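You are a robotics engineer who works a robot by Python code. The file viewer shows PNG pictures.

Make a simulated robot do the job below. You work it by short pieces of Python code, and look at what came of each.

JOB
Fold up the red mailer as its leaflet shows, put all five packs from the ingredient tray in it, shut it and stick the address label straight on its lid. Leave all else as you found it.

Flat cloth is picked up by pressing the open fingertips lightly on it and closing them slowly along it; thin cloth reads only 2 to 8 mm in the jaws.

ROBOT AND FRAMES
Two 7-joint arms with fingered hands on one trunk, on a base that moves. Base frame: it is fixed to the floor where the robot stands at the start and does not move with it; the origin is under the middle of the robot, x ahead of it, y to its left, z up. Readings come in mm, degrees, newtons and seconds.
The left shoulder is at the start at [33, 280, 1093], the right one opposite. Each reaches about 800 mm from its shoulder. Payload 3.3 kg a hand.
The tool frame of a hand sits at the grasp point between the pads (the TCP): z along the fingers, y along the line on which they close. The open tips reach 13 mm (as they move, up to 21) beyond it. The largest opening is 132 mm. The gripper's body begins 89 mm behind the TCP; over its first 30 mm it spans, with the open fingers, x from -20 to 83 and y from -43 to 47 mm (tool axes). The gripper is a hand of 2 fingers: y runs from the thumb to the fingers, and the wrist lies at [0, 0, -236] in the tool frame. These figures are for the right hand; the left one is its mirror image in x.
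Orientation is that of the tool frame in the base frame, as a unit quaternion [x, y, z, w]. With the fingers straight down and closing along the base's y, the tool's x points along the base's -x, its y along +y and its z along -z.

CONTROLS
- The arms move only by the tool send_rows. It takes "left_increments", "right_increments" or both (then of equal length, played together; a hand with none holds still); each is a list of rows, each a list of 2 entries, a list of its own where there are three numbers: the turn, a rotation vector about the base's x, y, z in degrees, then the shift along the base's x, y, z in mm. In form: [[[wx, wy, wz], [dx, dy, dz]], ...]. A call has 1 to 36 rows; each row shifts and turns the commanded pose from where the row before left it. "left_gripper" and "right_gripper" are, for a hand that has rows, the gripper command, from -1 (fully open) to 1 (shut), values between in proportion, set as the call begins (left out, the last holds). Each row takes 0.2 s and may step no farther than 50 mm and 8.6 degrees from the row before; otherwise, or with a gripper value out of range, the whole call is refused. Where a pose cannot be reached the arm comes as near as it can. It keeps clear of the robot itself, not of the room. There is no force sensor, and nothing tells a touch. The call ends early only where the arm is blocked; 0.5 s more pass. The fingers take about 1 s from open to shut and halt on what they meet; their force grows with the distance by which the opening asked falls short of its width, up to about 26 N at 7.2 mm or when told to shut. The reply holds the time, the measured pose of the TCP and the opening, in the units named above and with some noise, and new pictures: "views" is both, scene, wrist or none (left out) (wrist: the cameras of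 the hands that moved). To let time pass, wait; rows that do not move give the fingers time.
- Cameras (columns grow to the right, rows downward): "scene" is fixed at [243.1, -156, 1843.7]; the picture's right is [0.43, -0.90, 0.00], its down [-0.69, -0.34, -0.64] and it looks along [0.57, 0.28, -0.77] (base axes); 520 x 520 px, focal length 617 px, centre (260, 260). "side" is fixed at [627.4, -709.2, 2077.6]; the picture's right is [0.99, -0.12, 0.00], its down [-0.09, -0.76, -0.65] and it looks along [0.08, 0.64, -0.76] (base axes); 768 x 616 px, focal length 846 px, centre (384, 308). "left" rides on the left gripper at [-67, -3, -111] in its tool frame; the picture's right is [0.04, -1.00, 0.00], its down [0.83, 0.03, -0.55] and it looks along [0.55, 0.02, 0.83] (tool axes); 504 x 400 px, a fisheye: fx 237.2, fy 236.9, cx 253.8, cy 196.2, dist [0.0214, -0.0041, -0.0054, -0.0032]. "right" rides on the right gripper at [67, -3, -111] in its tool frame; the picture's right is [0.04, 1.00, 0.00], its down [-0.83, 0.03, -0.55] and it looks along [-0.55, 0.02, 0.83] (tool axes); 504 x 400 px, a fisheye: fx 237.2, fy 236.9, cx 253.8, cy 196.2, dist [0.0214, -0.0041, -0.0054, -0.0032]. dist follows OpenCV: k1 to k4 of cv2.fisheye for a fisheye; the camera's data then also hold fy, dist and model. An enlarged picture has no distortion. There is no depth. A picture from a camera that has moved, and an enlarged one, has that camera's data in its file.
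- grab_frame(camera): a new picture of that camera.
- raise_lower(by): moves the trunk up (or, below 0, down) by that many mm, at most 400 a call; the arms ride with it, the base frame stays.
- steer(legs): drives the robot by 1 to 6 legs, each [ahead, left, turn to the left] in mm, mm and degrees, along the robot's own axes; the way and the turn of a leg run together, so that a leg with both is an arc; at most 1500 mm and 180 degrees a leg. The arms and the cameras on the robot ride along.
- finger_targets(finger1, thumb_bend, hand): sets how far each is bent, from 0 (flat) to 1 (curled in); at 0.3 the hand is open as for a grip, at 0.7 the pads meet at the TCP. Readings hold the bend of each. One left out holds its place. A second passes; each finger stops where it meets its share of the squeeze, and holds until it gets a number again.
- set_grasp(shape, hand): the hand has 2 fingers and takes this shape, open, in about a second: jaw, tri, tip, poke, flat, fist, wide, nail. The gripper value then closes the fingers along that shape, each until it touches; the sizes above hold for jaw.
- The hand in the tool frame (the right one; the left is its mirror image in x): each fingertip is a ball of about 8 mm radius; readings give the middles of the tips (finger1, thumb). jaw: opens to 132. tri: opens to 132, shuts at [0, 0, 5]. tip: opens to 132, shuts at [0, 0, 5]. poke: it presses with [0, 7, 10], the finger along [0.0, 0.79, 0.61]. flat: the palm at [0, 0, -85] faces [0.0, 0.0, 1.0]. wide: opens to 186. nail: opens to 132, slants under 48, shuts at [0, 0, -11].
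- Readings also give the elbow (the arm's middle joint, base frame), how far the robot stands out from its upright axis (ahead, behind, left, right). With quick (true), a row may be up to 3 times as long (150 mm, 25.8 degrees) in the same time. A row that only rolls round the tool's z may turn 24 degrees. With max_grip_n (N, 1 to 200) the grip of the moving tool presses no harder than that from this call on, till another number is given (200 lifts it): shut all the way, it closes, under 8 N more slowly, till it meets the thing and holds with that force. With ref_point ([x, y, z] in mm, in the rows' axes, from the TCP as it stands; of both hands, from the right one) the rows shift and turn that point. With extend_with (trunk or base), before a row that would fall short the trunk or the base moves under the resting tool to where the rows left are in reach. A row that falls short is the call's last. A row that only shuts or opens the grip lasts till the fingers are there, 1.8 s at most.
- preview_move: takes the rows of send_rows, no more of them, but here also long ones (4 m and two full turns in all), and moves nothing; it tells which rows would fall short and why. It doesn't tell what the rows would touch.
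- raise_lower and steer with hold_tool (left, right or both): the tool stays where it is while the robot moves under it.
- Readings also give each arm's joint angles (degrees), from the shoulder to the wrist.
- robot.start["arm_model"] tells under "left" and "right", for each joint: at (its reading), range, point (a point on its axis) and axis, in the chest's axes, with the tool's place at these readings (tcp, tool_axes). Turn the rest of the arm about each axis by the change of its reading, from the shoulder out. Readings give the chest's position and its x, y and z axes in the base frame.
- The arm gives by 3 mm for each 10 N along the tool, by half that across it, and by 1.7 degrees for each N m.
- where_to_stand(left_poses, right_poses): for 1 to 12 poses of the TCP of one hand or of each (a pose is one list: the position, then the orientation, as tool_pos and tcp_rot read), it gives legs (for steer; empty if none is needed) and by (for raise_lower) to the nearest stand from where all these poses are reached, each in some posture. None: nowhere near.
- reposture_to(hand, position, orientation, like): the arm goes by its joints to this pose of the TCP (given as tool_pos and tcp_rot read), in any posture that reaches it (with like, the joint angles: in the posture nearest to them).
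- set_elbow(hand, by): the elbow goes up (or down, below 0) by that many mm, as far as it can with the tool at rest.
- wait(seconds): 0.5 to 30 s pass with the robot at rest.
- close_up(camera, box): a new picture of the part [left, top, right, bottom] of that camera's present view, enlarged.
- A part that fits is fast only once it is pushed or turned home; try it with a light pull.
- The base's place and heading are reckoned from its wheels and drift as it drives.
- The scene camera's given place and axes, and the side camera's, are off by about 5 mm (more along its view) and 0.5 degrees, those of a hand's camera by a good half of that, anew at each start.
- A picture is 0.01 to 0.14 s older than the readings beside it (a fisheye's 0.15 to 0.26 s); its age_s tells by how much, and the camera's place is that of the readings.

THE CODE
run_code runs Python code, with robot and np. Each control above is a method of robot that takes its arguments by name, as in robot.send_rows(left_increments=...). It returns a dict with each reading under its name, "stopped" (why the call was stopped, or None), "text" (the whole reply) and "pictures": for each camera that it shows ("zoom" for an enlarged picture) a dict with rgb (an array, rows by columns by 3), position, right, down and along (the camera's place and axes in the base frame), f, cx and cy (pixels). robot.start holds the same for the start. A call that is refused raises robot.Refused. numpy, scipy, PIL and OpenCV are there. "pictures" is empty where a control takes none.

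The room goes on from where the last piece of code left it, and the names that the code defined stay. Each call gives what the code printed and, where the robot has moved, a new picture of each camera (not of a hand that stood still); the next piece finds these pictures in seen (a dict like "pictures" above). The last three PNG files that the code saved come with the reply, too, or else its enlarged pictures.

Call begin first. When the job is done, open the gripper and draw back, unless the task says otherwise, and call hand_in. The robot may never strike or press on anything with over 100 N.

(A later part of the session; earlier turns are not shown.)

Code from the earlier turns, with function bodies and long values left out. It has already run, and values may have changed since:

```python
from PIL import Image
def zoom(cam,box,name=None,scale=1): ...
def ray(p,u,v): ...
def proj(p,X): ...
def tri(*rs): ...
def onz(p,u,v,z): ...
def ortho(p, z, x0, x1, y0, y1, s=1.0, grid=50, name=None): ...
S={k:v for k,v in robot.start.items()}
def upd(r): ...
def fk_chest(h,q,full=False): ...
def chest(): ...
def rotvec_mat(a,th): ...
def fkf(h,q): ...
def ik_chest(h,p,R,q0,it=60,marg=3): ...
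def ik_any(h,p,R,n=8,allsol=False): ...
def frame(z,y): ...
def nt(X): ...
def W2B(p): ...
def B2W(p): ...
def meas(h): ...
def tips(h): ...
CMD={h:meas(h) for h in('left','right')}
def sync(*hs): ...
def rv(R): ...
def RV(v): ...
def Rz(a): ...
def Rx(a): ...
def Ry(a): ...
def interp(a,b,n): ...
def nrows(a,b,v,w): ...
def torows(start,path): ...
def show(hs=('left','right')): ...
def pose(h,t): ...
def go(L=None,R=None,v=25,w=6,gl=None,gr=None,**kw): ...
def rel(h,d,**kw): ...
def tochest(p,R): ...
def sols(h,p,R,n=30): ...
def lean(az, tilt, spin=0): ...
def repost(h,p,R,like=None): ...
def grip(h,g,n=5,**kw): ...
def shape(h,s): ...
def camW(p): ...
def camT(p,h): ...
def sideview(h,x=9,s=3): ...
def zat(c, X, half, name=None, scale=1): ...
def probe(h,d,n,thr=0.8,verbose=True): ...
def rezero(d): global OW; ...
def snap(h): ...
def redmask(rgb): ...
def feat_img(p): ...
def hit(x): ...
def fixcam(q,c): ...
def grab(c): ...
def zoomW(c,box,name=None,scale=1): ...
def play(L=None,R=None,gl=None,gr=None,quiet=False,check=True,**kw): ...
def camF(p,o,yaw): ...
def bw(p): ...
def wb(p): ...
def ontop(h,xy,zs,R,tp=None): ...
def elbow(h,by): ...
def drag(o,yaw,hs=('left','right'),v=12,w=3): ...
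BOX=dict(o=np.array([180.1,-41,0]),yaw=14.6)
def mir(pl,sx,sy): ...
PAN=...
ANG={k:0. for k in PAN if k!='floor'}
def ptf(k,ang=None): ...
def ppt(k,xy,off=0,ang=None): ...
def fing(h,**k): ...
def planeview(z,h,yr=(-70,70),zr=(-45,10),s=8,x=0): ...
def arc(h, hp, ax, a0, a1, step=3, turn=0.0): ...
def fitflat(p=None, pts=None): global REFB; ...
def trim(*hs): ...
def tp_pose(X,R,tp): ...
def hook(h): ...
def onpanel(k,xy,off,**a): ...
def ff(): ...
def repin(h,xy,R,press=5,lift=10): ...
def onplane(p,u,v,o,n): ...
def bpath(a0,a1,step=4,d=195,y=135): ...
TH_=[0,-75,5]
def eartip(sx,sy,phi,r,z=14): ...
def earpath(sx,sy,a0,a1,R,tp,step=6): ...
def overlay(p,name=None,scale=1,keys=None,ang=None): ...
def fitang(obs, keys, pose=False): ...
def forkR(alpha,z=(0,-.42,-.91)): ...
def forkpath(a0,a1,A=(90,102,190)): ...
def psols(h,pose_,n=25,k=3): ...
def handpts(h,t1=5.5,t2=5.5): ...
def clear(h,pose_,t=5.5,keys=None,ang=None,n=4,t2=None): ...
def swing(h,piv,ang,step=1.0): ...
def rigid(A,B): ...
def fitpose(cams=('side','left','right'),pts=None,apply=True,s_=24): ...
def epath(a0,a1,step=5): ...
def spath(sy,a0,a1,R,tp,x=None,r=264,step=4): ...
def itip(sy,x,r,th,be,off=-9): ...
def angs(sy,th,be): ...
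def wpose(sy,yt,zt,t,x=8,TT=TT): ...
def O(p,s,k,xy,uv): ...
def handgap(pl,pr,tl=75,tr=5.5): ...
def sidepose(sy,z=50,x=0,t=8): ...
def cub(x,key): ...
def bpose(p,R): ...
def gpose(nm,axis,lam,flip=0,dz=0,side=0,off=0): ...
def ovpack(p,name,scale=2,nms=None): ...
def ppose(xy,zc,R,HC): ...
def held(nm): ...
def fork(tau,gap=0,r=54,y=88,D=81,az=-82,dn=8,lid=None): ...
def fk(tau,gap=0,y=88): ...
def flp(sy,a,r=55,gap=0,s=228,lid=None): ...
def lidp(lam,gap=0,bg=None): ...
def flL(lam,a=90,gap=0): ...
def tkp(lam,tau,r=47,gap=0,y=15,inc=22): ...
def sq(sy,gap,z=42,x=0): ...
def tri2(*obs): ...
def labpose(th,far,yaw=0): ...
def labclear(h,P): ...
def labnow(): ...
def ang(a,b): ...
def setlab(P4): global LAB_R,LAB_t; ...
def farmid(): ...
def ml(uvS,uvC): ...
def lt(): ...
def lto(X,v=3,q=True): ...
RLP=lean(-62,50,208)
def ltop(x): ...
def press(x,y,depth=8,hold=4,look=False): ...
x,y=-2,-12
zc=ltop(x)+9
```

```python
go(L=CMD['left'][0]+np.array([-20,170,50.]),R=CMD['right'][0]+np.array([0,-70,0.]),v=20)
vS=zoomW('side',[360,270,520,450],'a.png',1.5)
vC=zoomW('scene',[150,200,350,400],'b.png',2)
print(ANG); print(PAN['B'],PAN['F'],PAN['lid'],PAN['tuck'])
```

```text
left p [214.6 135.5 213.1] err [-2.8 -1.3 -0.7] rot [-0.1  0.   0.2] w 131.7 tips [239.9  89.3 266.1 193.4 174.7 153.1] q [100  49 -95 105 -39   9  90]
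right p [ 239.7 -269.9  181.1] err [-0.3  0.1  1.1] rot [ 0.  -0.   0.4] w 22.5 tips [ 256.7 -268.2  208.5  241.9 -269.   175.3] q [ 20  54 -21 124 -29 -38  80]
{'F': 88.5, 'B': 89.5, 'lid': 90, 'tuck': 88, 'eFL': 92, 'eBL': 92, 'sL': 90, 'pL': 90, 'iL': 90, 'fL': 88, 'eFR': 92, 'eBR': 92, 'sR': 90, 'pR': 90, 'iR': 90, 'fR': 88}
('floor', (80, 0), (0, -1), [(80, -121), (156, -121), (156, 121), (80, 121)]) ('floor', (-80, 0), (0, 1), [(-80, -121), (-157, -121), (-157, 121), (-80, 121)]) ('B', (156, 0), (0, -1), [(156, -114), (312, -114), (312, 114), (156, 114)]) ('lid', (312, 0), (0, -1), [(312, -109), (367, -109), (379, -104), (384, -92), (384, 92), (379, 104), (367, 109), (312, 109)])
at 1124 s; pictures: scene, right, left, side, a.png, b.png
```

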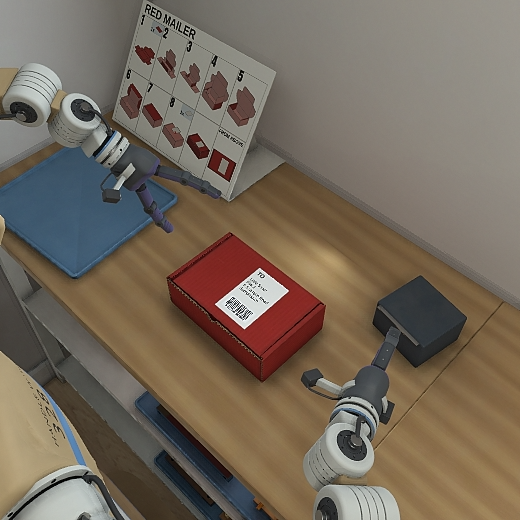

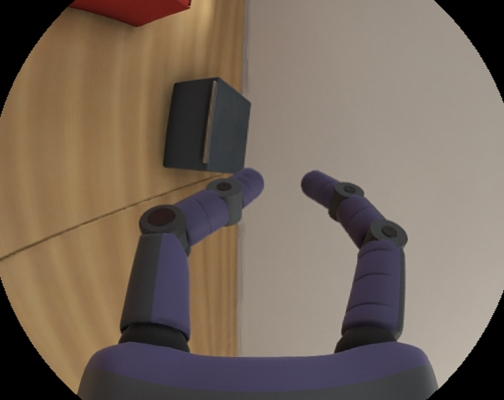

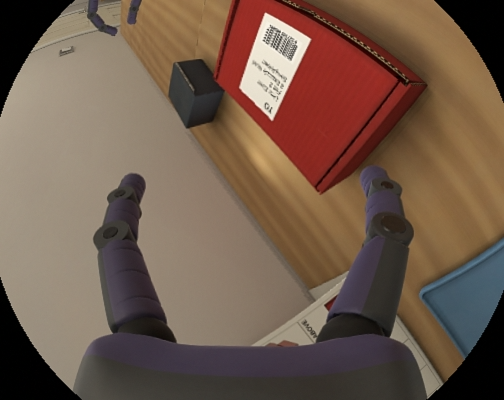

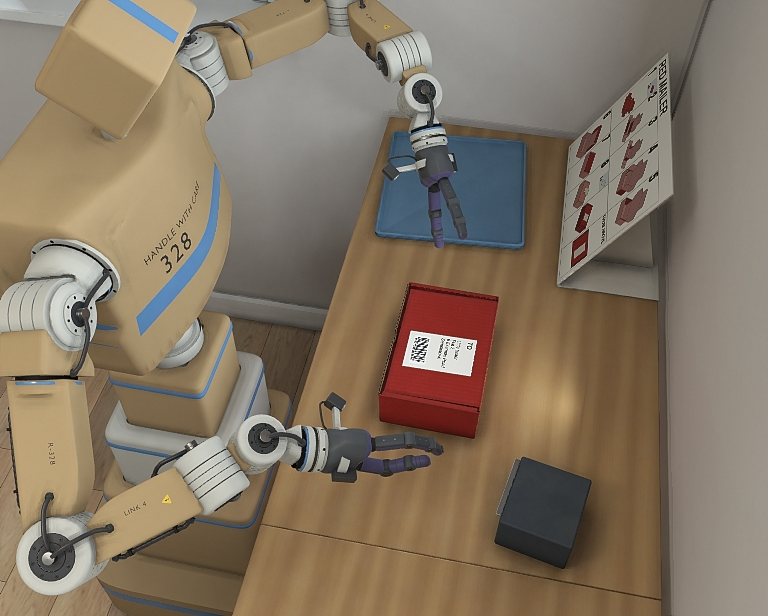

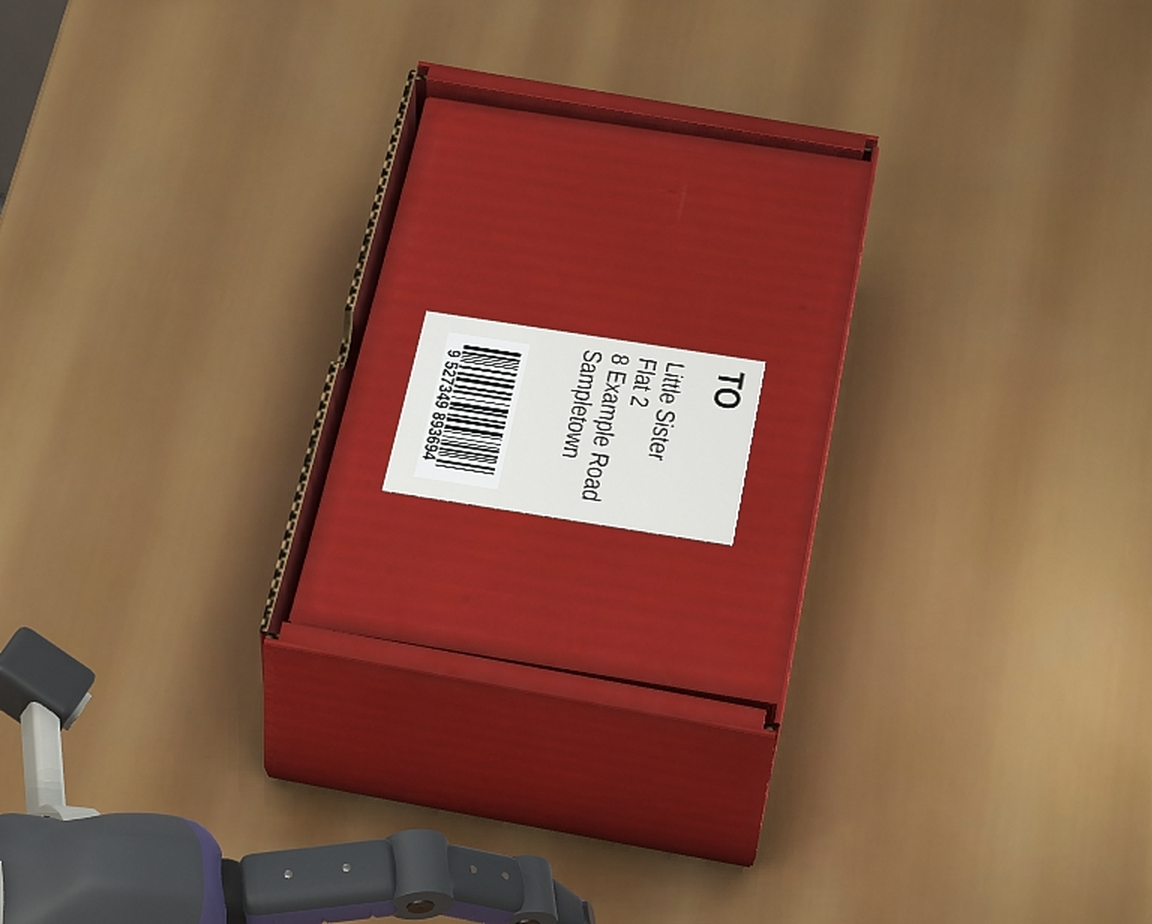

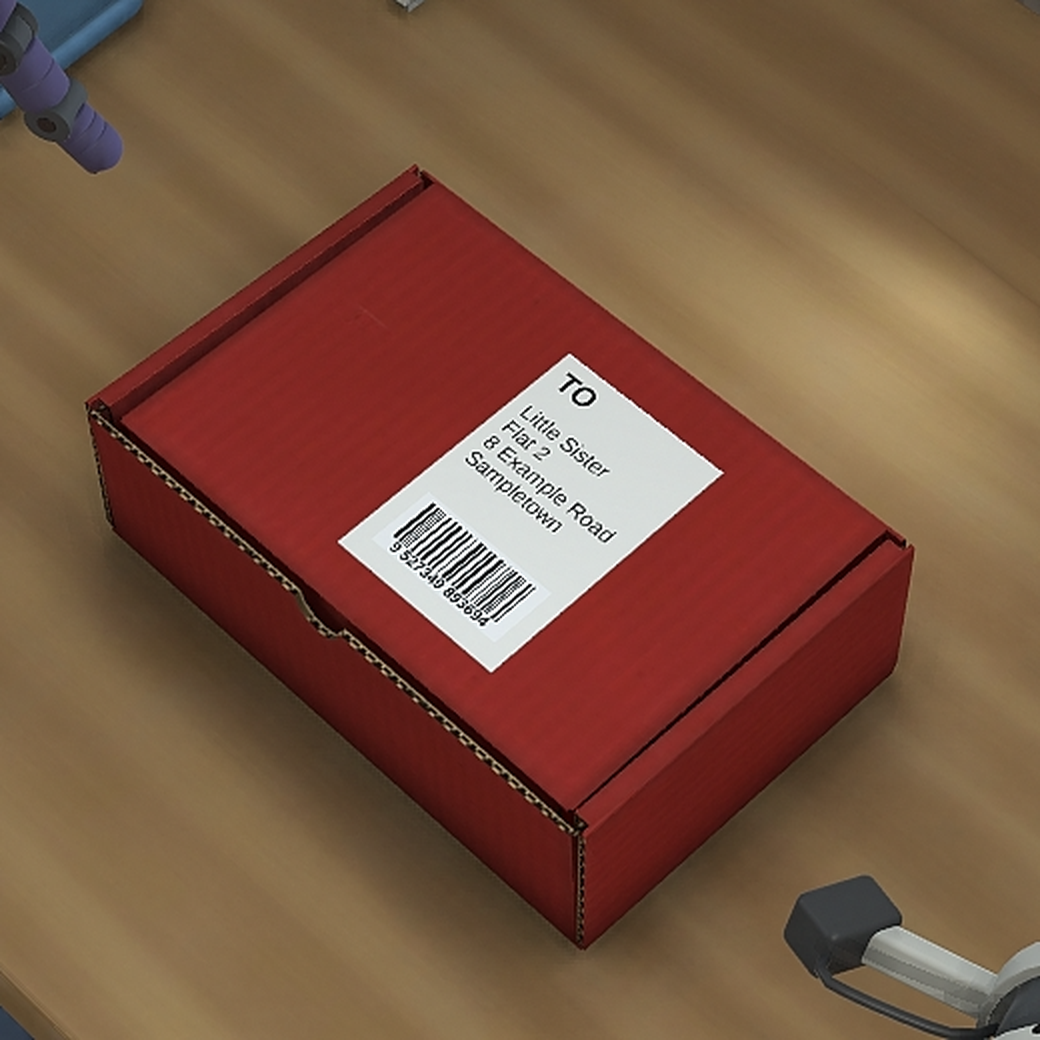

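```python
x,y=70,30
zc=79.5+8.5
go(L=tp_pose(bw((x,y,zc+16)),RLP,TH_),v=20,w=4,quiet=True)
rel('left',bw((x,y,zc+5))-bw(lt()),v=5,quiet=True)
rel('left',(0,0,-(lt()[2]-zc)-11),v=2.5,quiet=True); print(lt(),S['left_fingertips'][1])
rel('left',Rz(BOX['yaw'])@np.array([-12,0,0.]),v=1.5,quiet=True); print(lt(),S['left_fingertips'][1])
zoomW('side',[360,270,520,450],'a.png',1.5)
rel('left',(0,0,26),v=4,quiet=True)
zoomW('side',[360,270,520,450],'b.png',1.5);
```

```text
[70.8 30.  89.2] [-1.5, -69.2, 5.8]
[65.8 29.9 88. ] [0.4, -72.9, 5.3]
at 1133 s; pictures: scene, left, side, a.png, b.png
```

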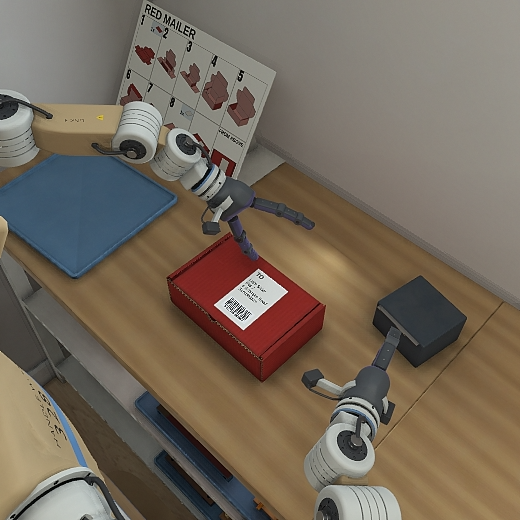

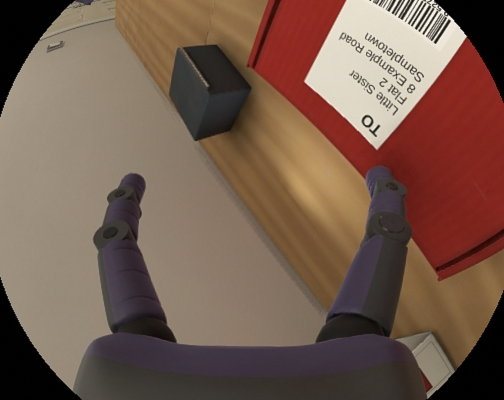

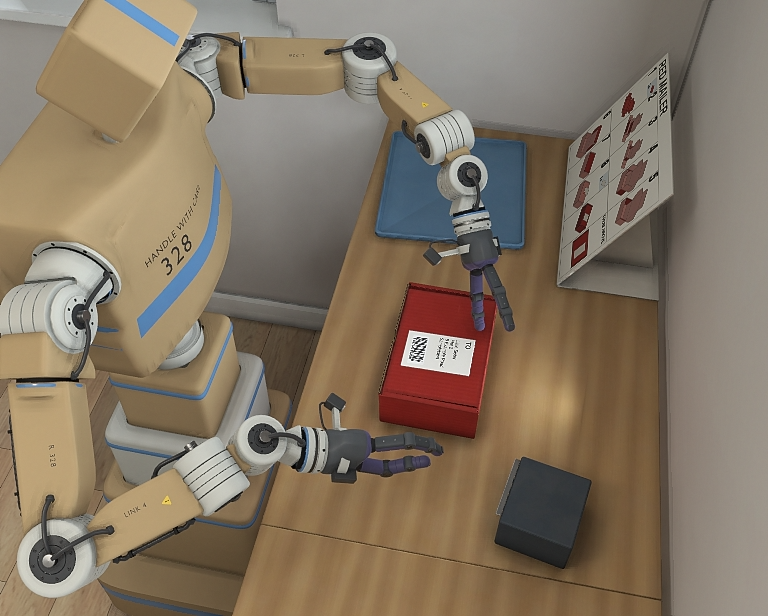

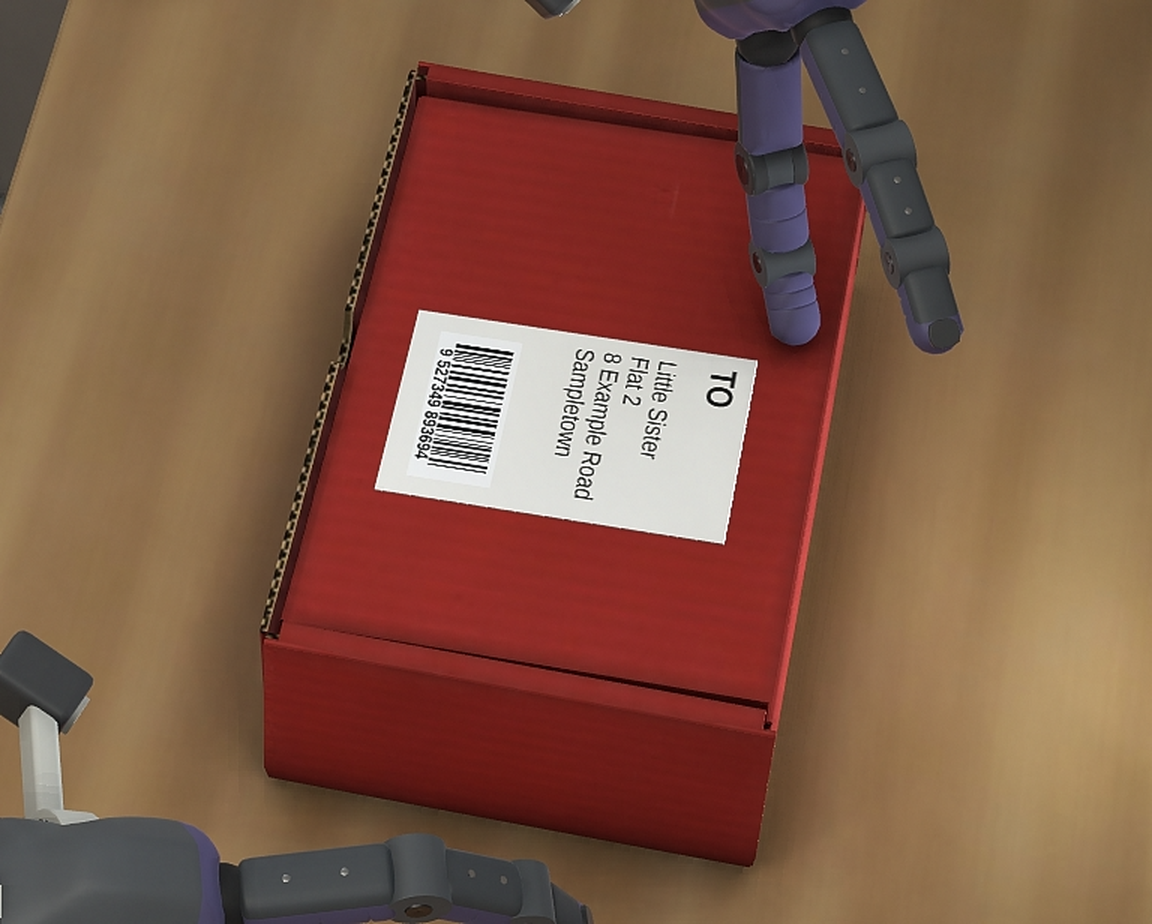

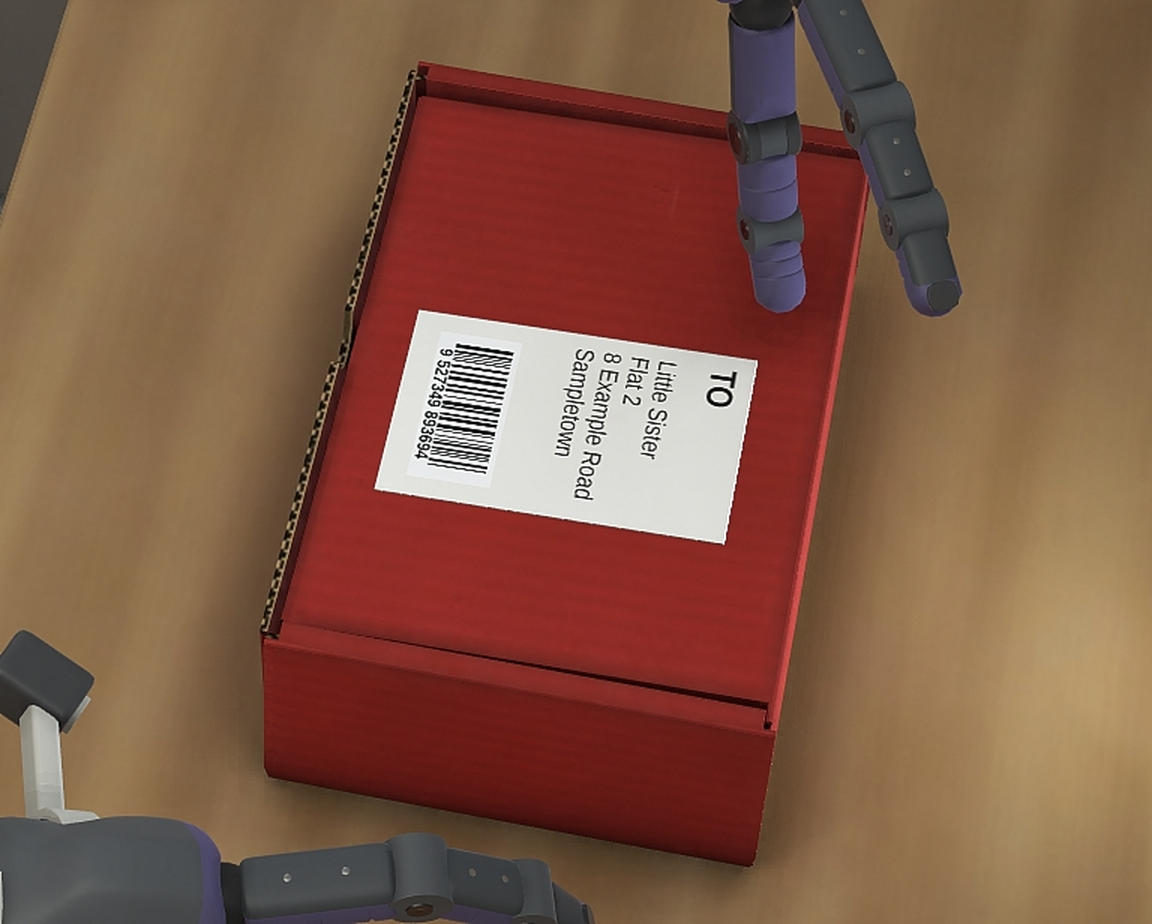

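```python
before=zoomW('side',[360,270,520,450])
x,y=-2,-24
zc=ltop(x)+8.5
go(L=tp_pose(bw((x,y,zc+16)),RLP,TH_),v=20,w=4,quiet=True)
rel('left',bw((x,y,zc+5))-bw(lt()),v=5,quiet=True)
rel('left',(0,0,-(lt()[2]-zc)-10),v=2.5,quiet=True); play(L=[CMD['left']]*6,quiet=True); print(lt(),S['left_fingertips'][1])
rel('left',Rz(BOX['yaw'])@np.array([0,14,0.]),v=1.5,quiet=True); print(lt(),S['left_fingertips'][1])
rel('left',(0,0,26),v=4,quiet=True)
go(L=CMD['left'][0]+np.array([-20,170,50.]),v=20,quiet=True)
vS=zoomW('side',[360,270,520,450],'a.png',1.5)
vC=zoomW('scene',[150,200,350,400],'b.png',2)
d=np.abs(vS['rgb'].astype(int)-before['rgb'].astype(int)).max(2)
Image.fromarray(np.clip(d*3,0,255).astype(np.uint8)).save('c.png')
```

```text
[  3.2 -21.6  86.7] [0.7, -73.5, 5.2]
[ -0.4 -12.5  86.4] [-0.2, -74.5, 3.0]
at 1145 s; pictures: scene, left, side, a.png, b.png, c.png
```

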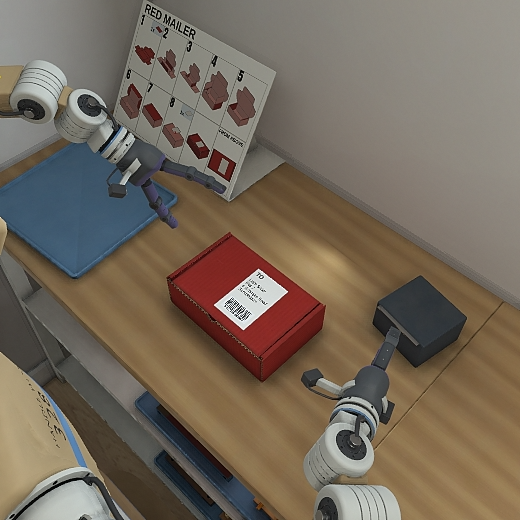

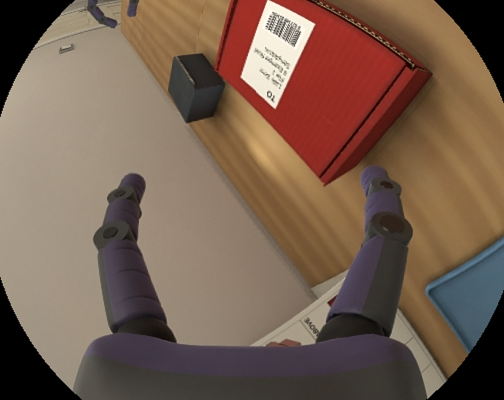

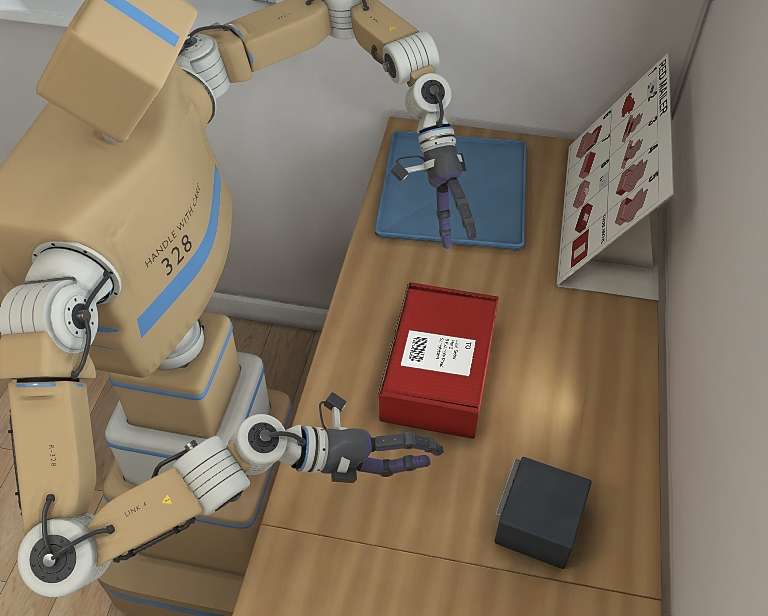

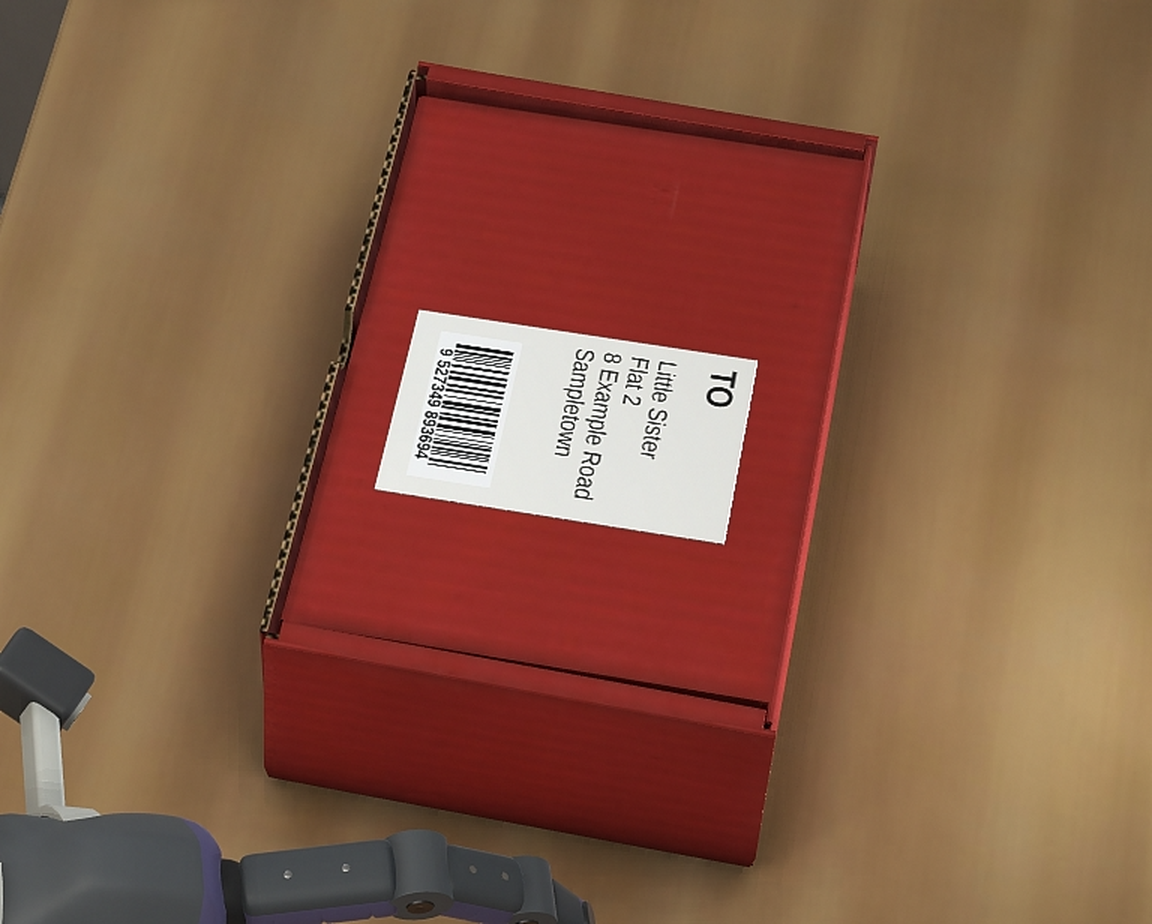

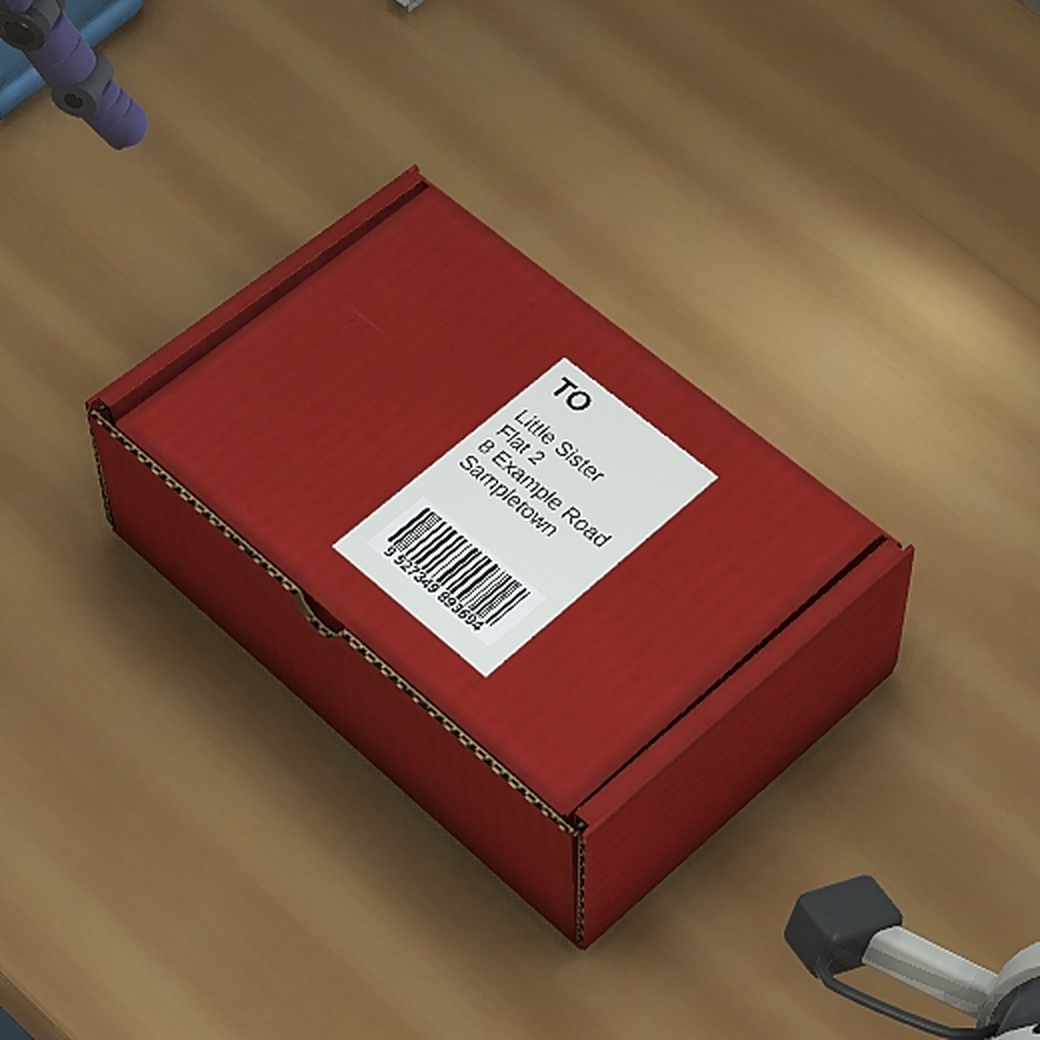

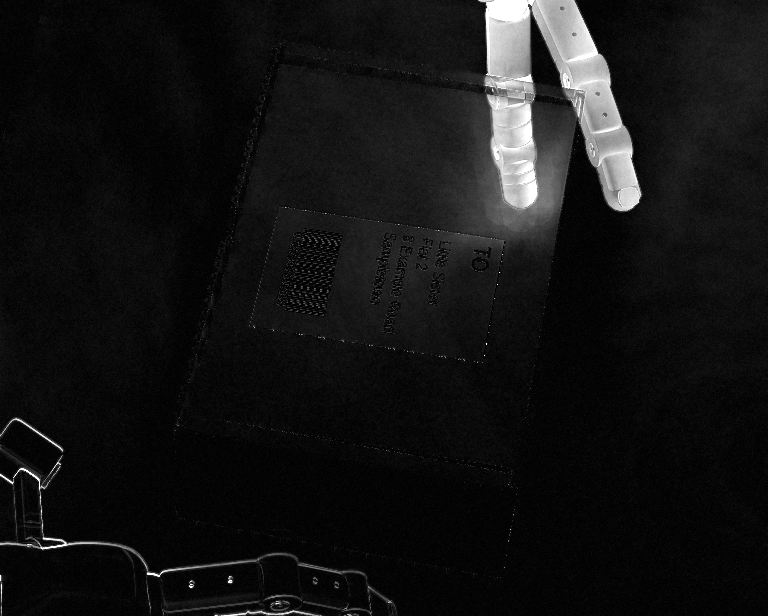

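```python
go(L=CMD['left'][0]+np.array([-20,110,50.]),R=CMD['right'][0]+np.array([0,-50,60.]),v=20,quiet=True)
play(L=[CMD['left']]*7,R=[CMD['right']]*7,gl=-1,gr=-1)
upd(robot.wait(seconds=10))
now={c:robot.grab_frame(camera=c)['pictures'][c]['rgb'] for c in('scene','side')}
st=robot.start['pictures']; print(st.keys())
for c,nm in(('scene','a.png'),('side','b.png')):
    if c in st: Image.fromarray(np.hstack([st[c]['rgb'],now[c]])).save(nm)
vS=zoomW('side',[360,270,520,450],'c.png',1.5)
vC=zoomW('scene',[150,200,350,400])
ml({'nl':(419,310),'fl':(757.5,360.5),'fr':(724.5,543.5),'nr':(374.5,489)},{'nl':(332,546),'fl':(564.5,357.5),'fr':(718,477),'nr':(486,677.5)})
print(S['left_width'],S['right_width'])
```

```text
left p [207.5 246.8 265.2] err [-2.4 -3.9 -0.5] rot [-0.1 -0.   0.1] w 132.1 tips [232.7 200.6 318.2 186.6 286.3 204.9] q [109  62 -94  98 -50  27  80]
right p [ 241.9 -318.7  240.3] err [1.9 1.3 0.3] rot [ 0.  -0.1  0.3] w 130.7 tips [ 274.  -317.   307.6  217.6 -317.2  170.2] q [ 28  66 -15 124 -42 -28  97]
dict_keys(['scene', 'right', 'left', 'side'])
nl [-59.3  19.3  76.5] 0.09
fl [54.6 19.2 79.9] 0.01
fr [ 54.9 -56.5  79.7] 0.06
nr [-59.2 -56.9  76.7] 0.09
yaw [-0.   0.2  0.2  0.1]
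132.1 130.7
at 1161 s; pictures: scene, right, left, side, a.png, b.png, c.png
```

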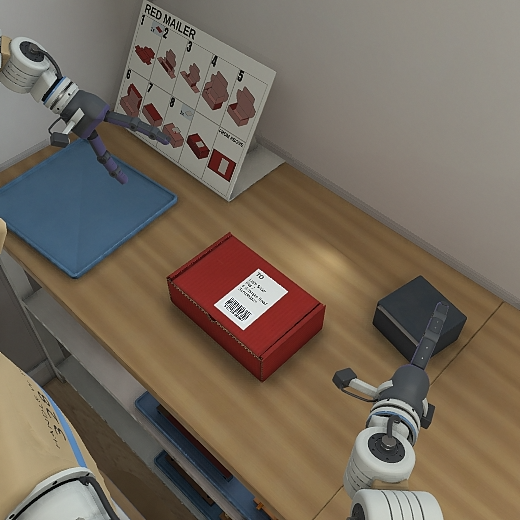

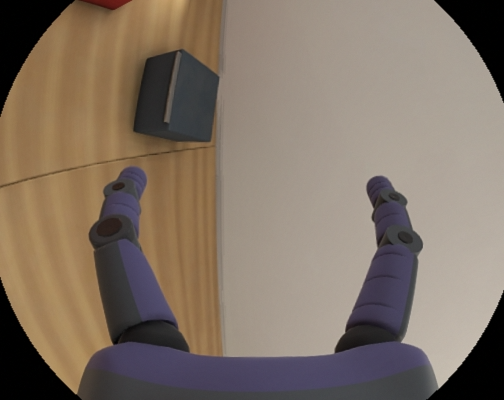

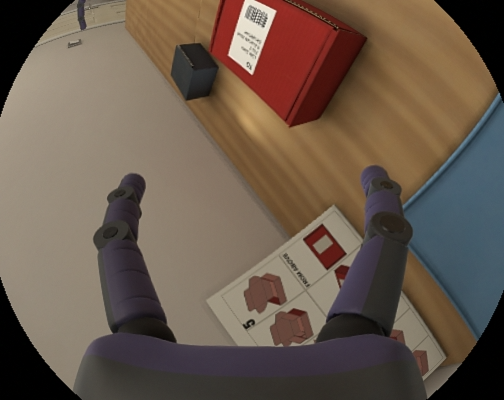

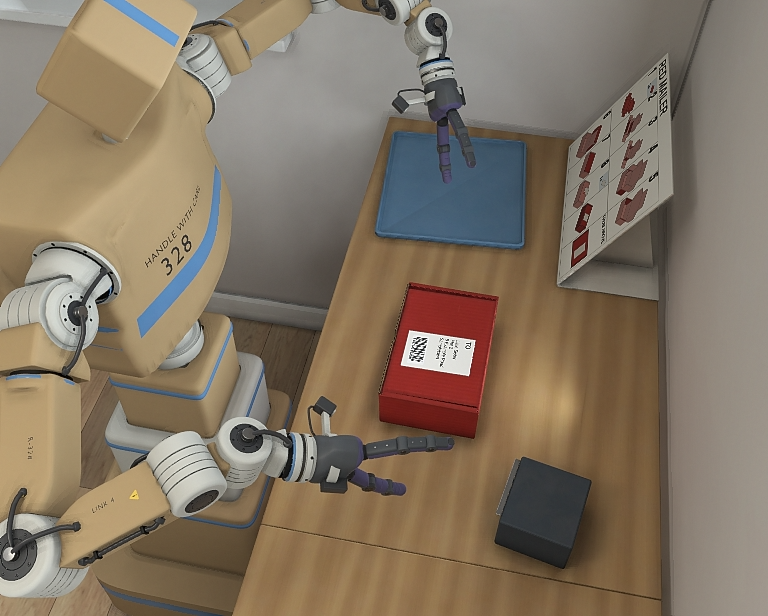

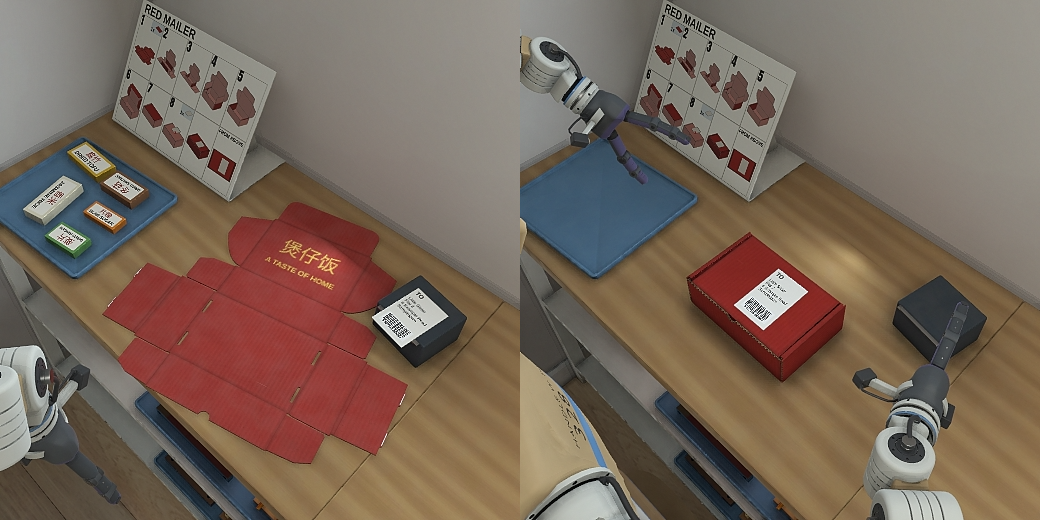

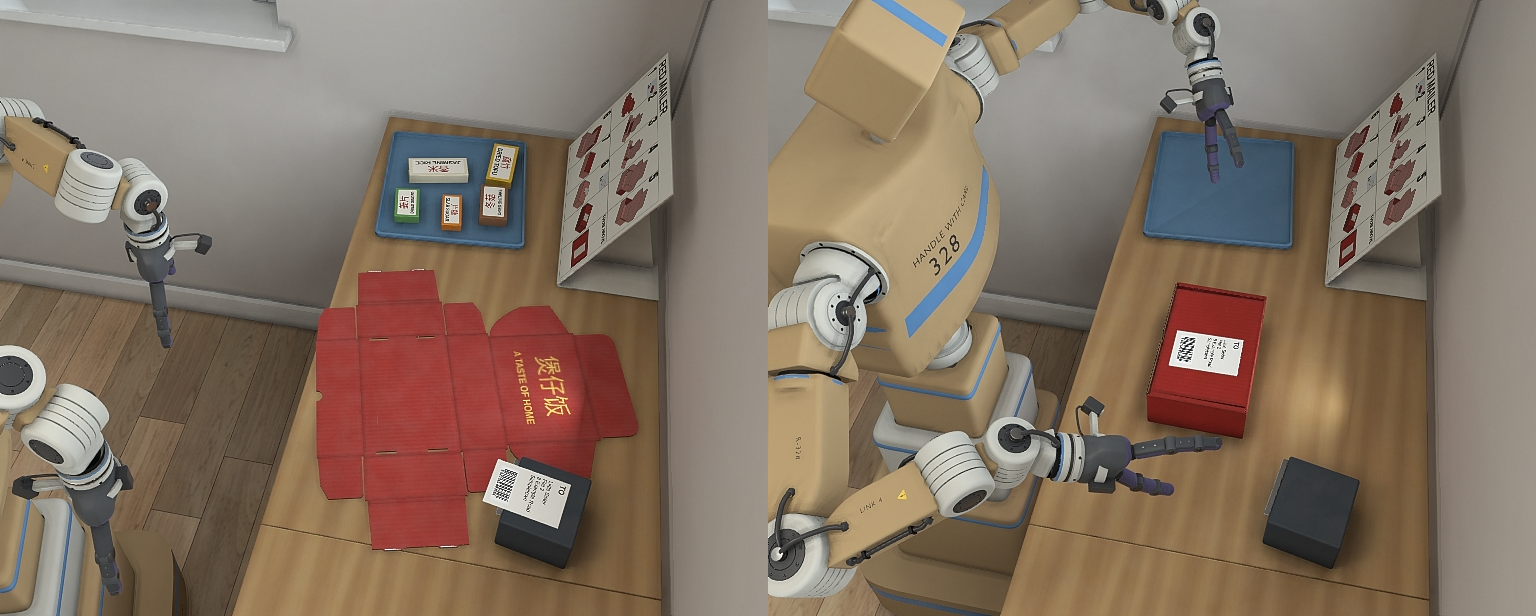

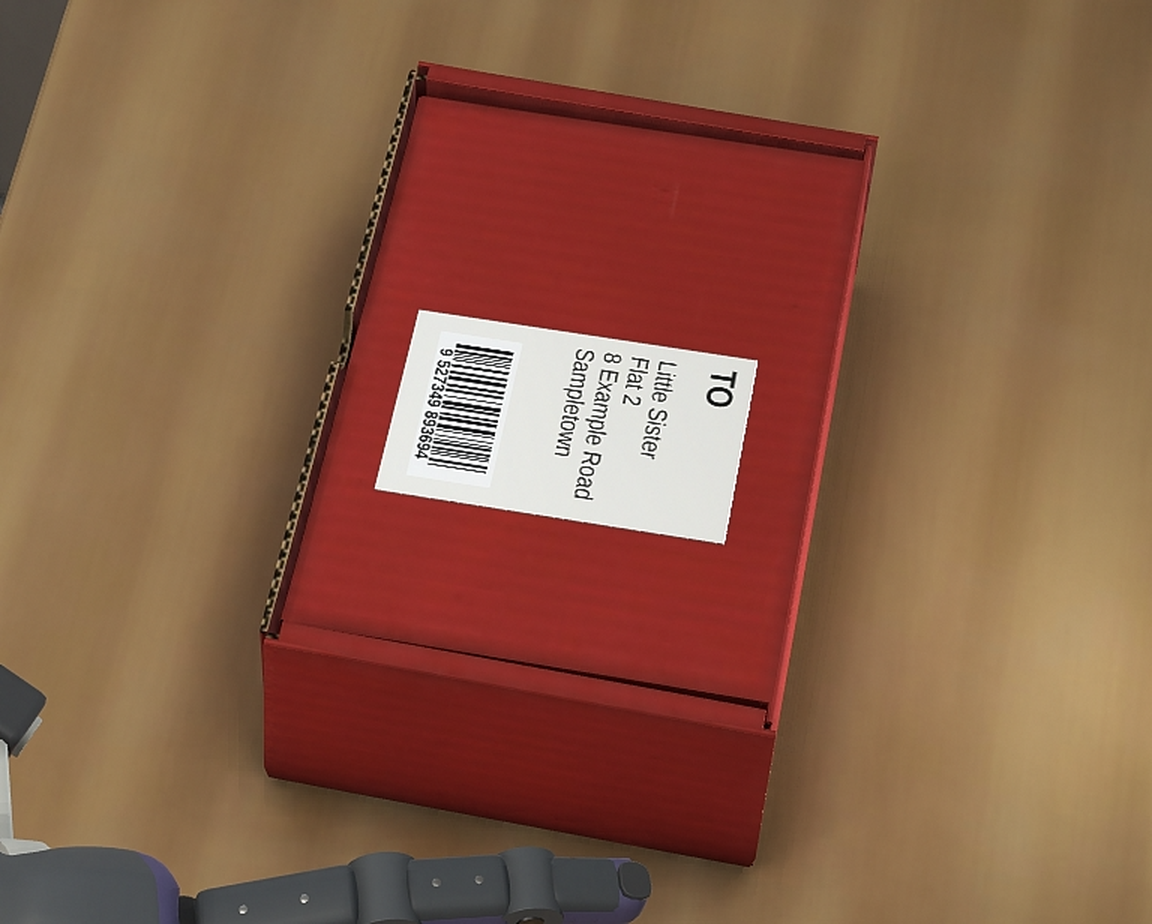

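Request:
hand_in()

```text
Handed in.
```

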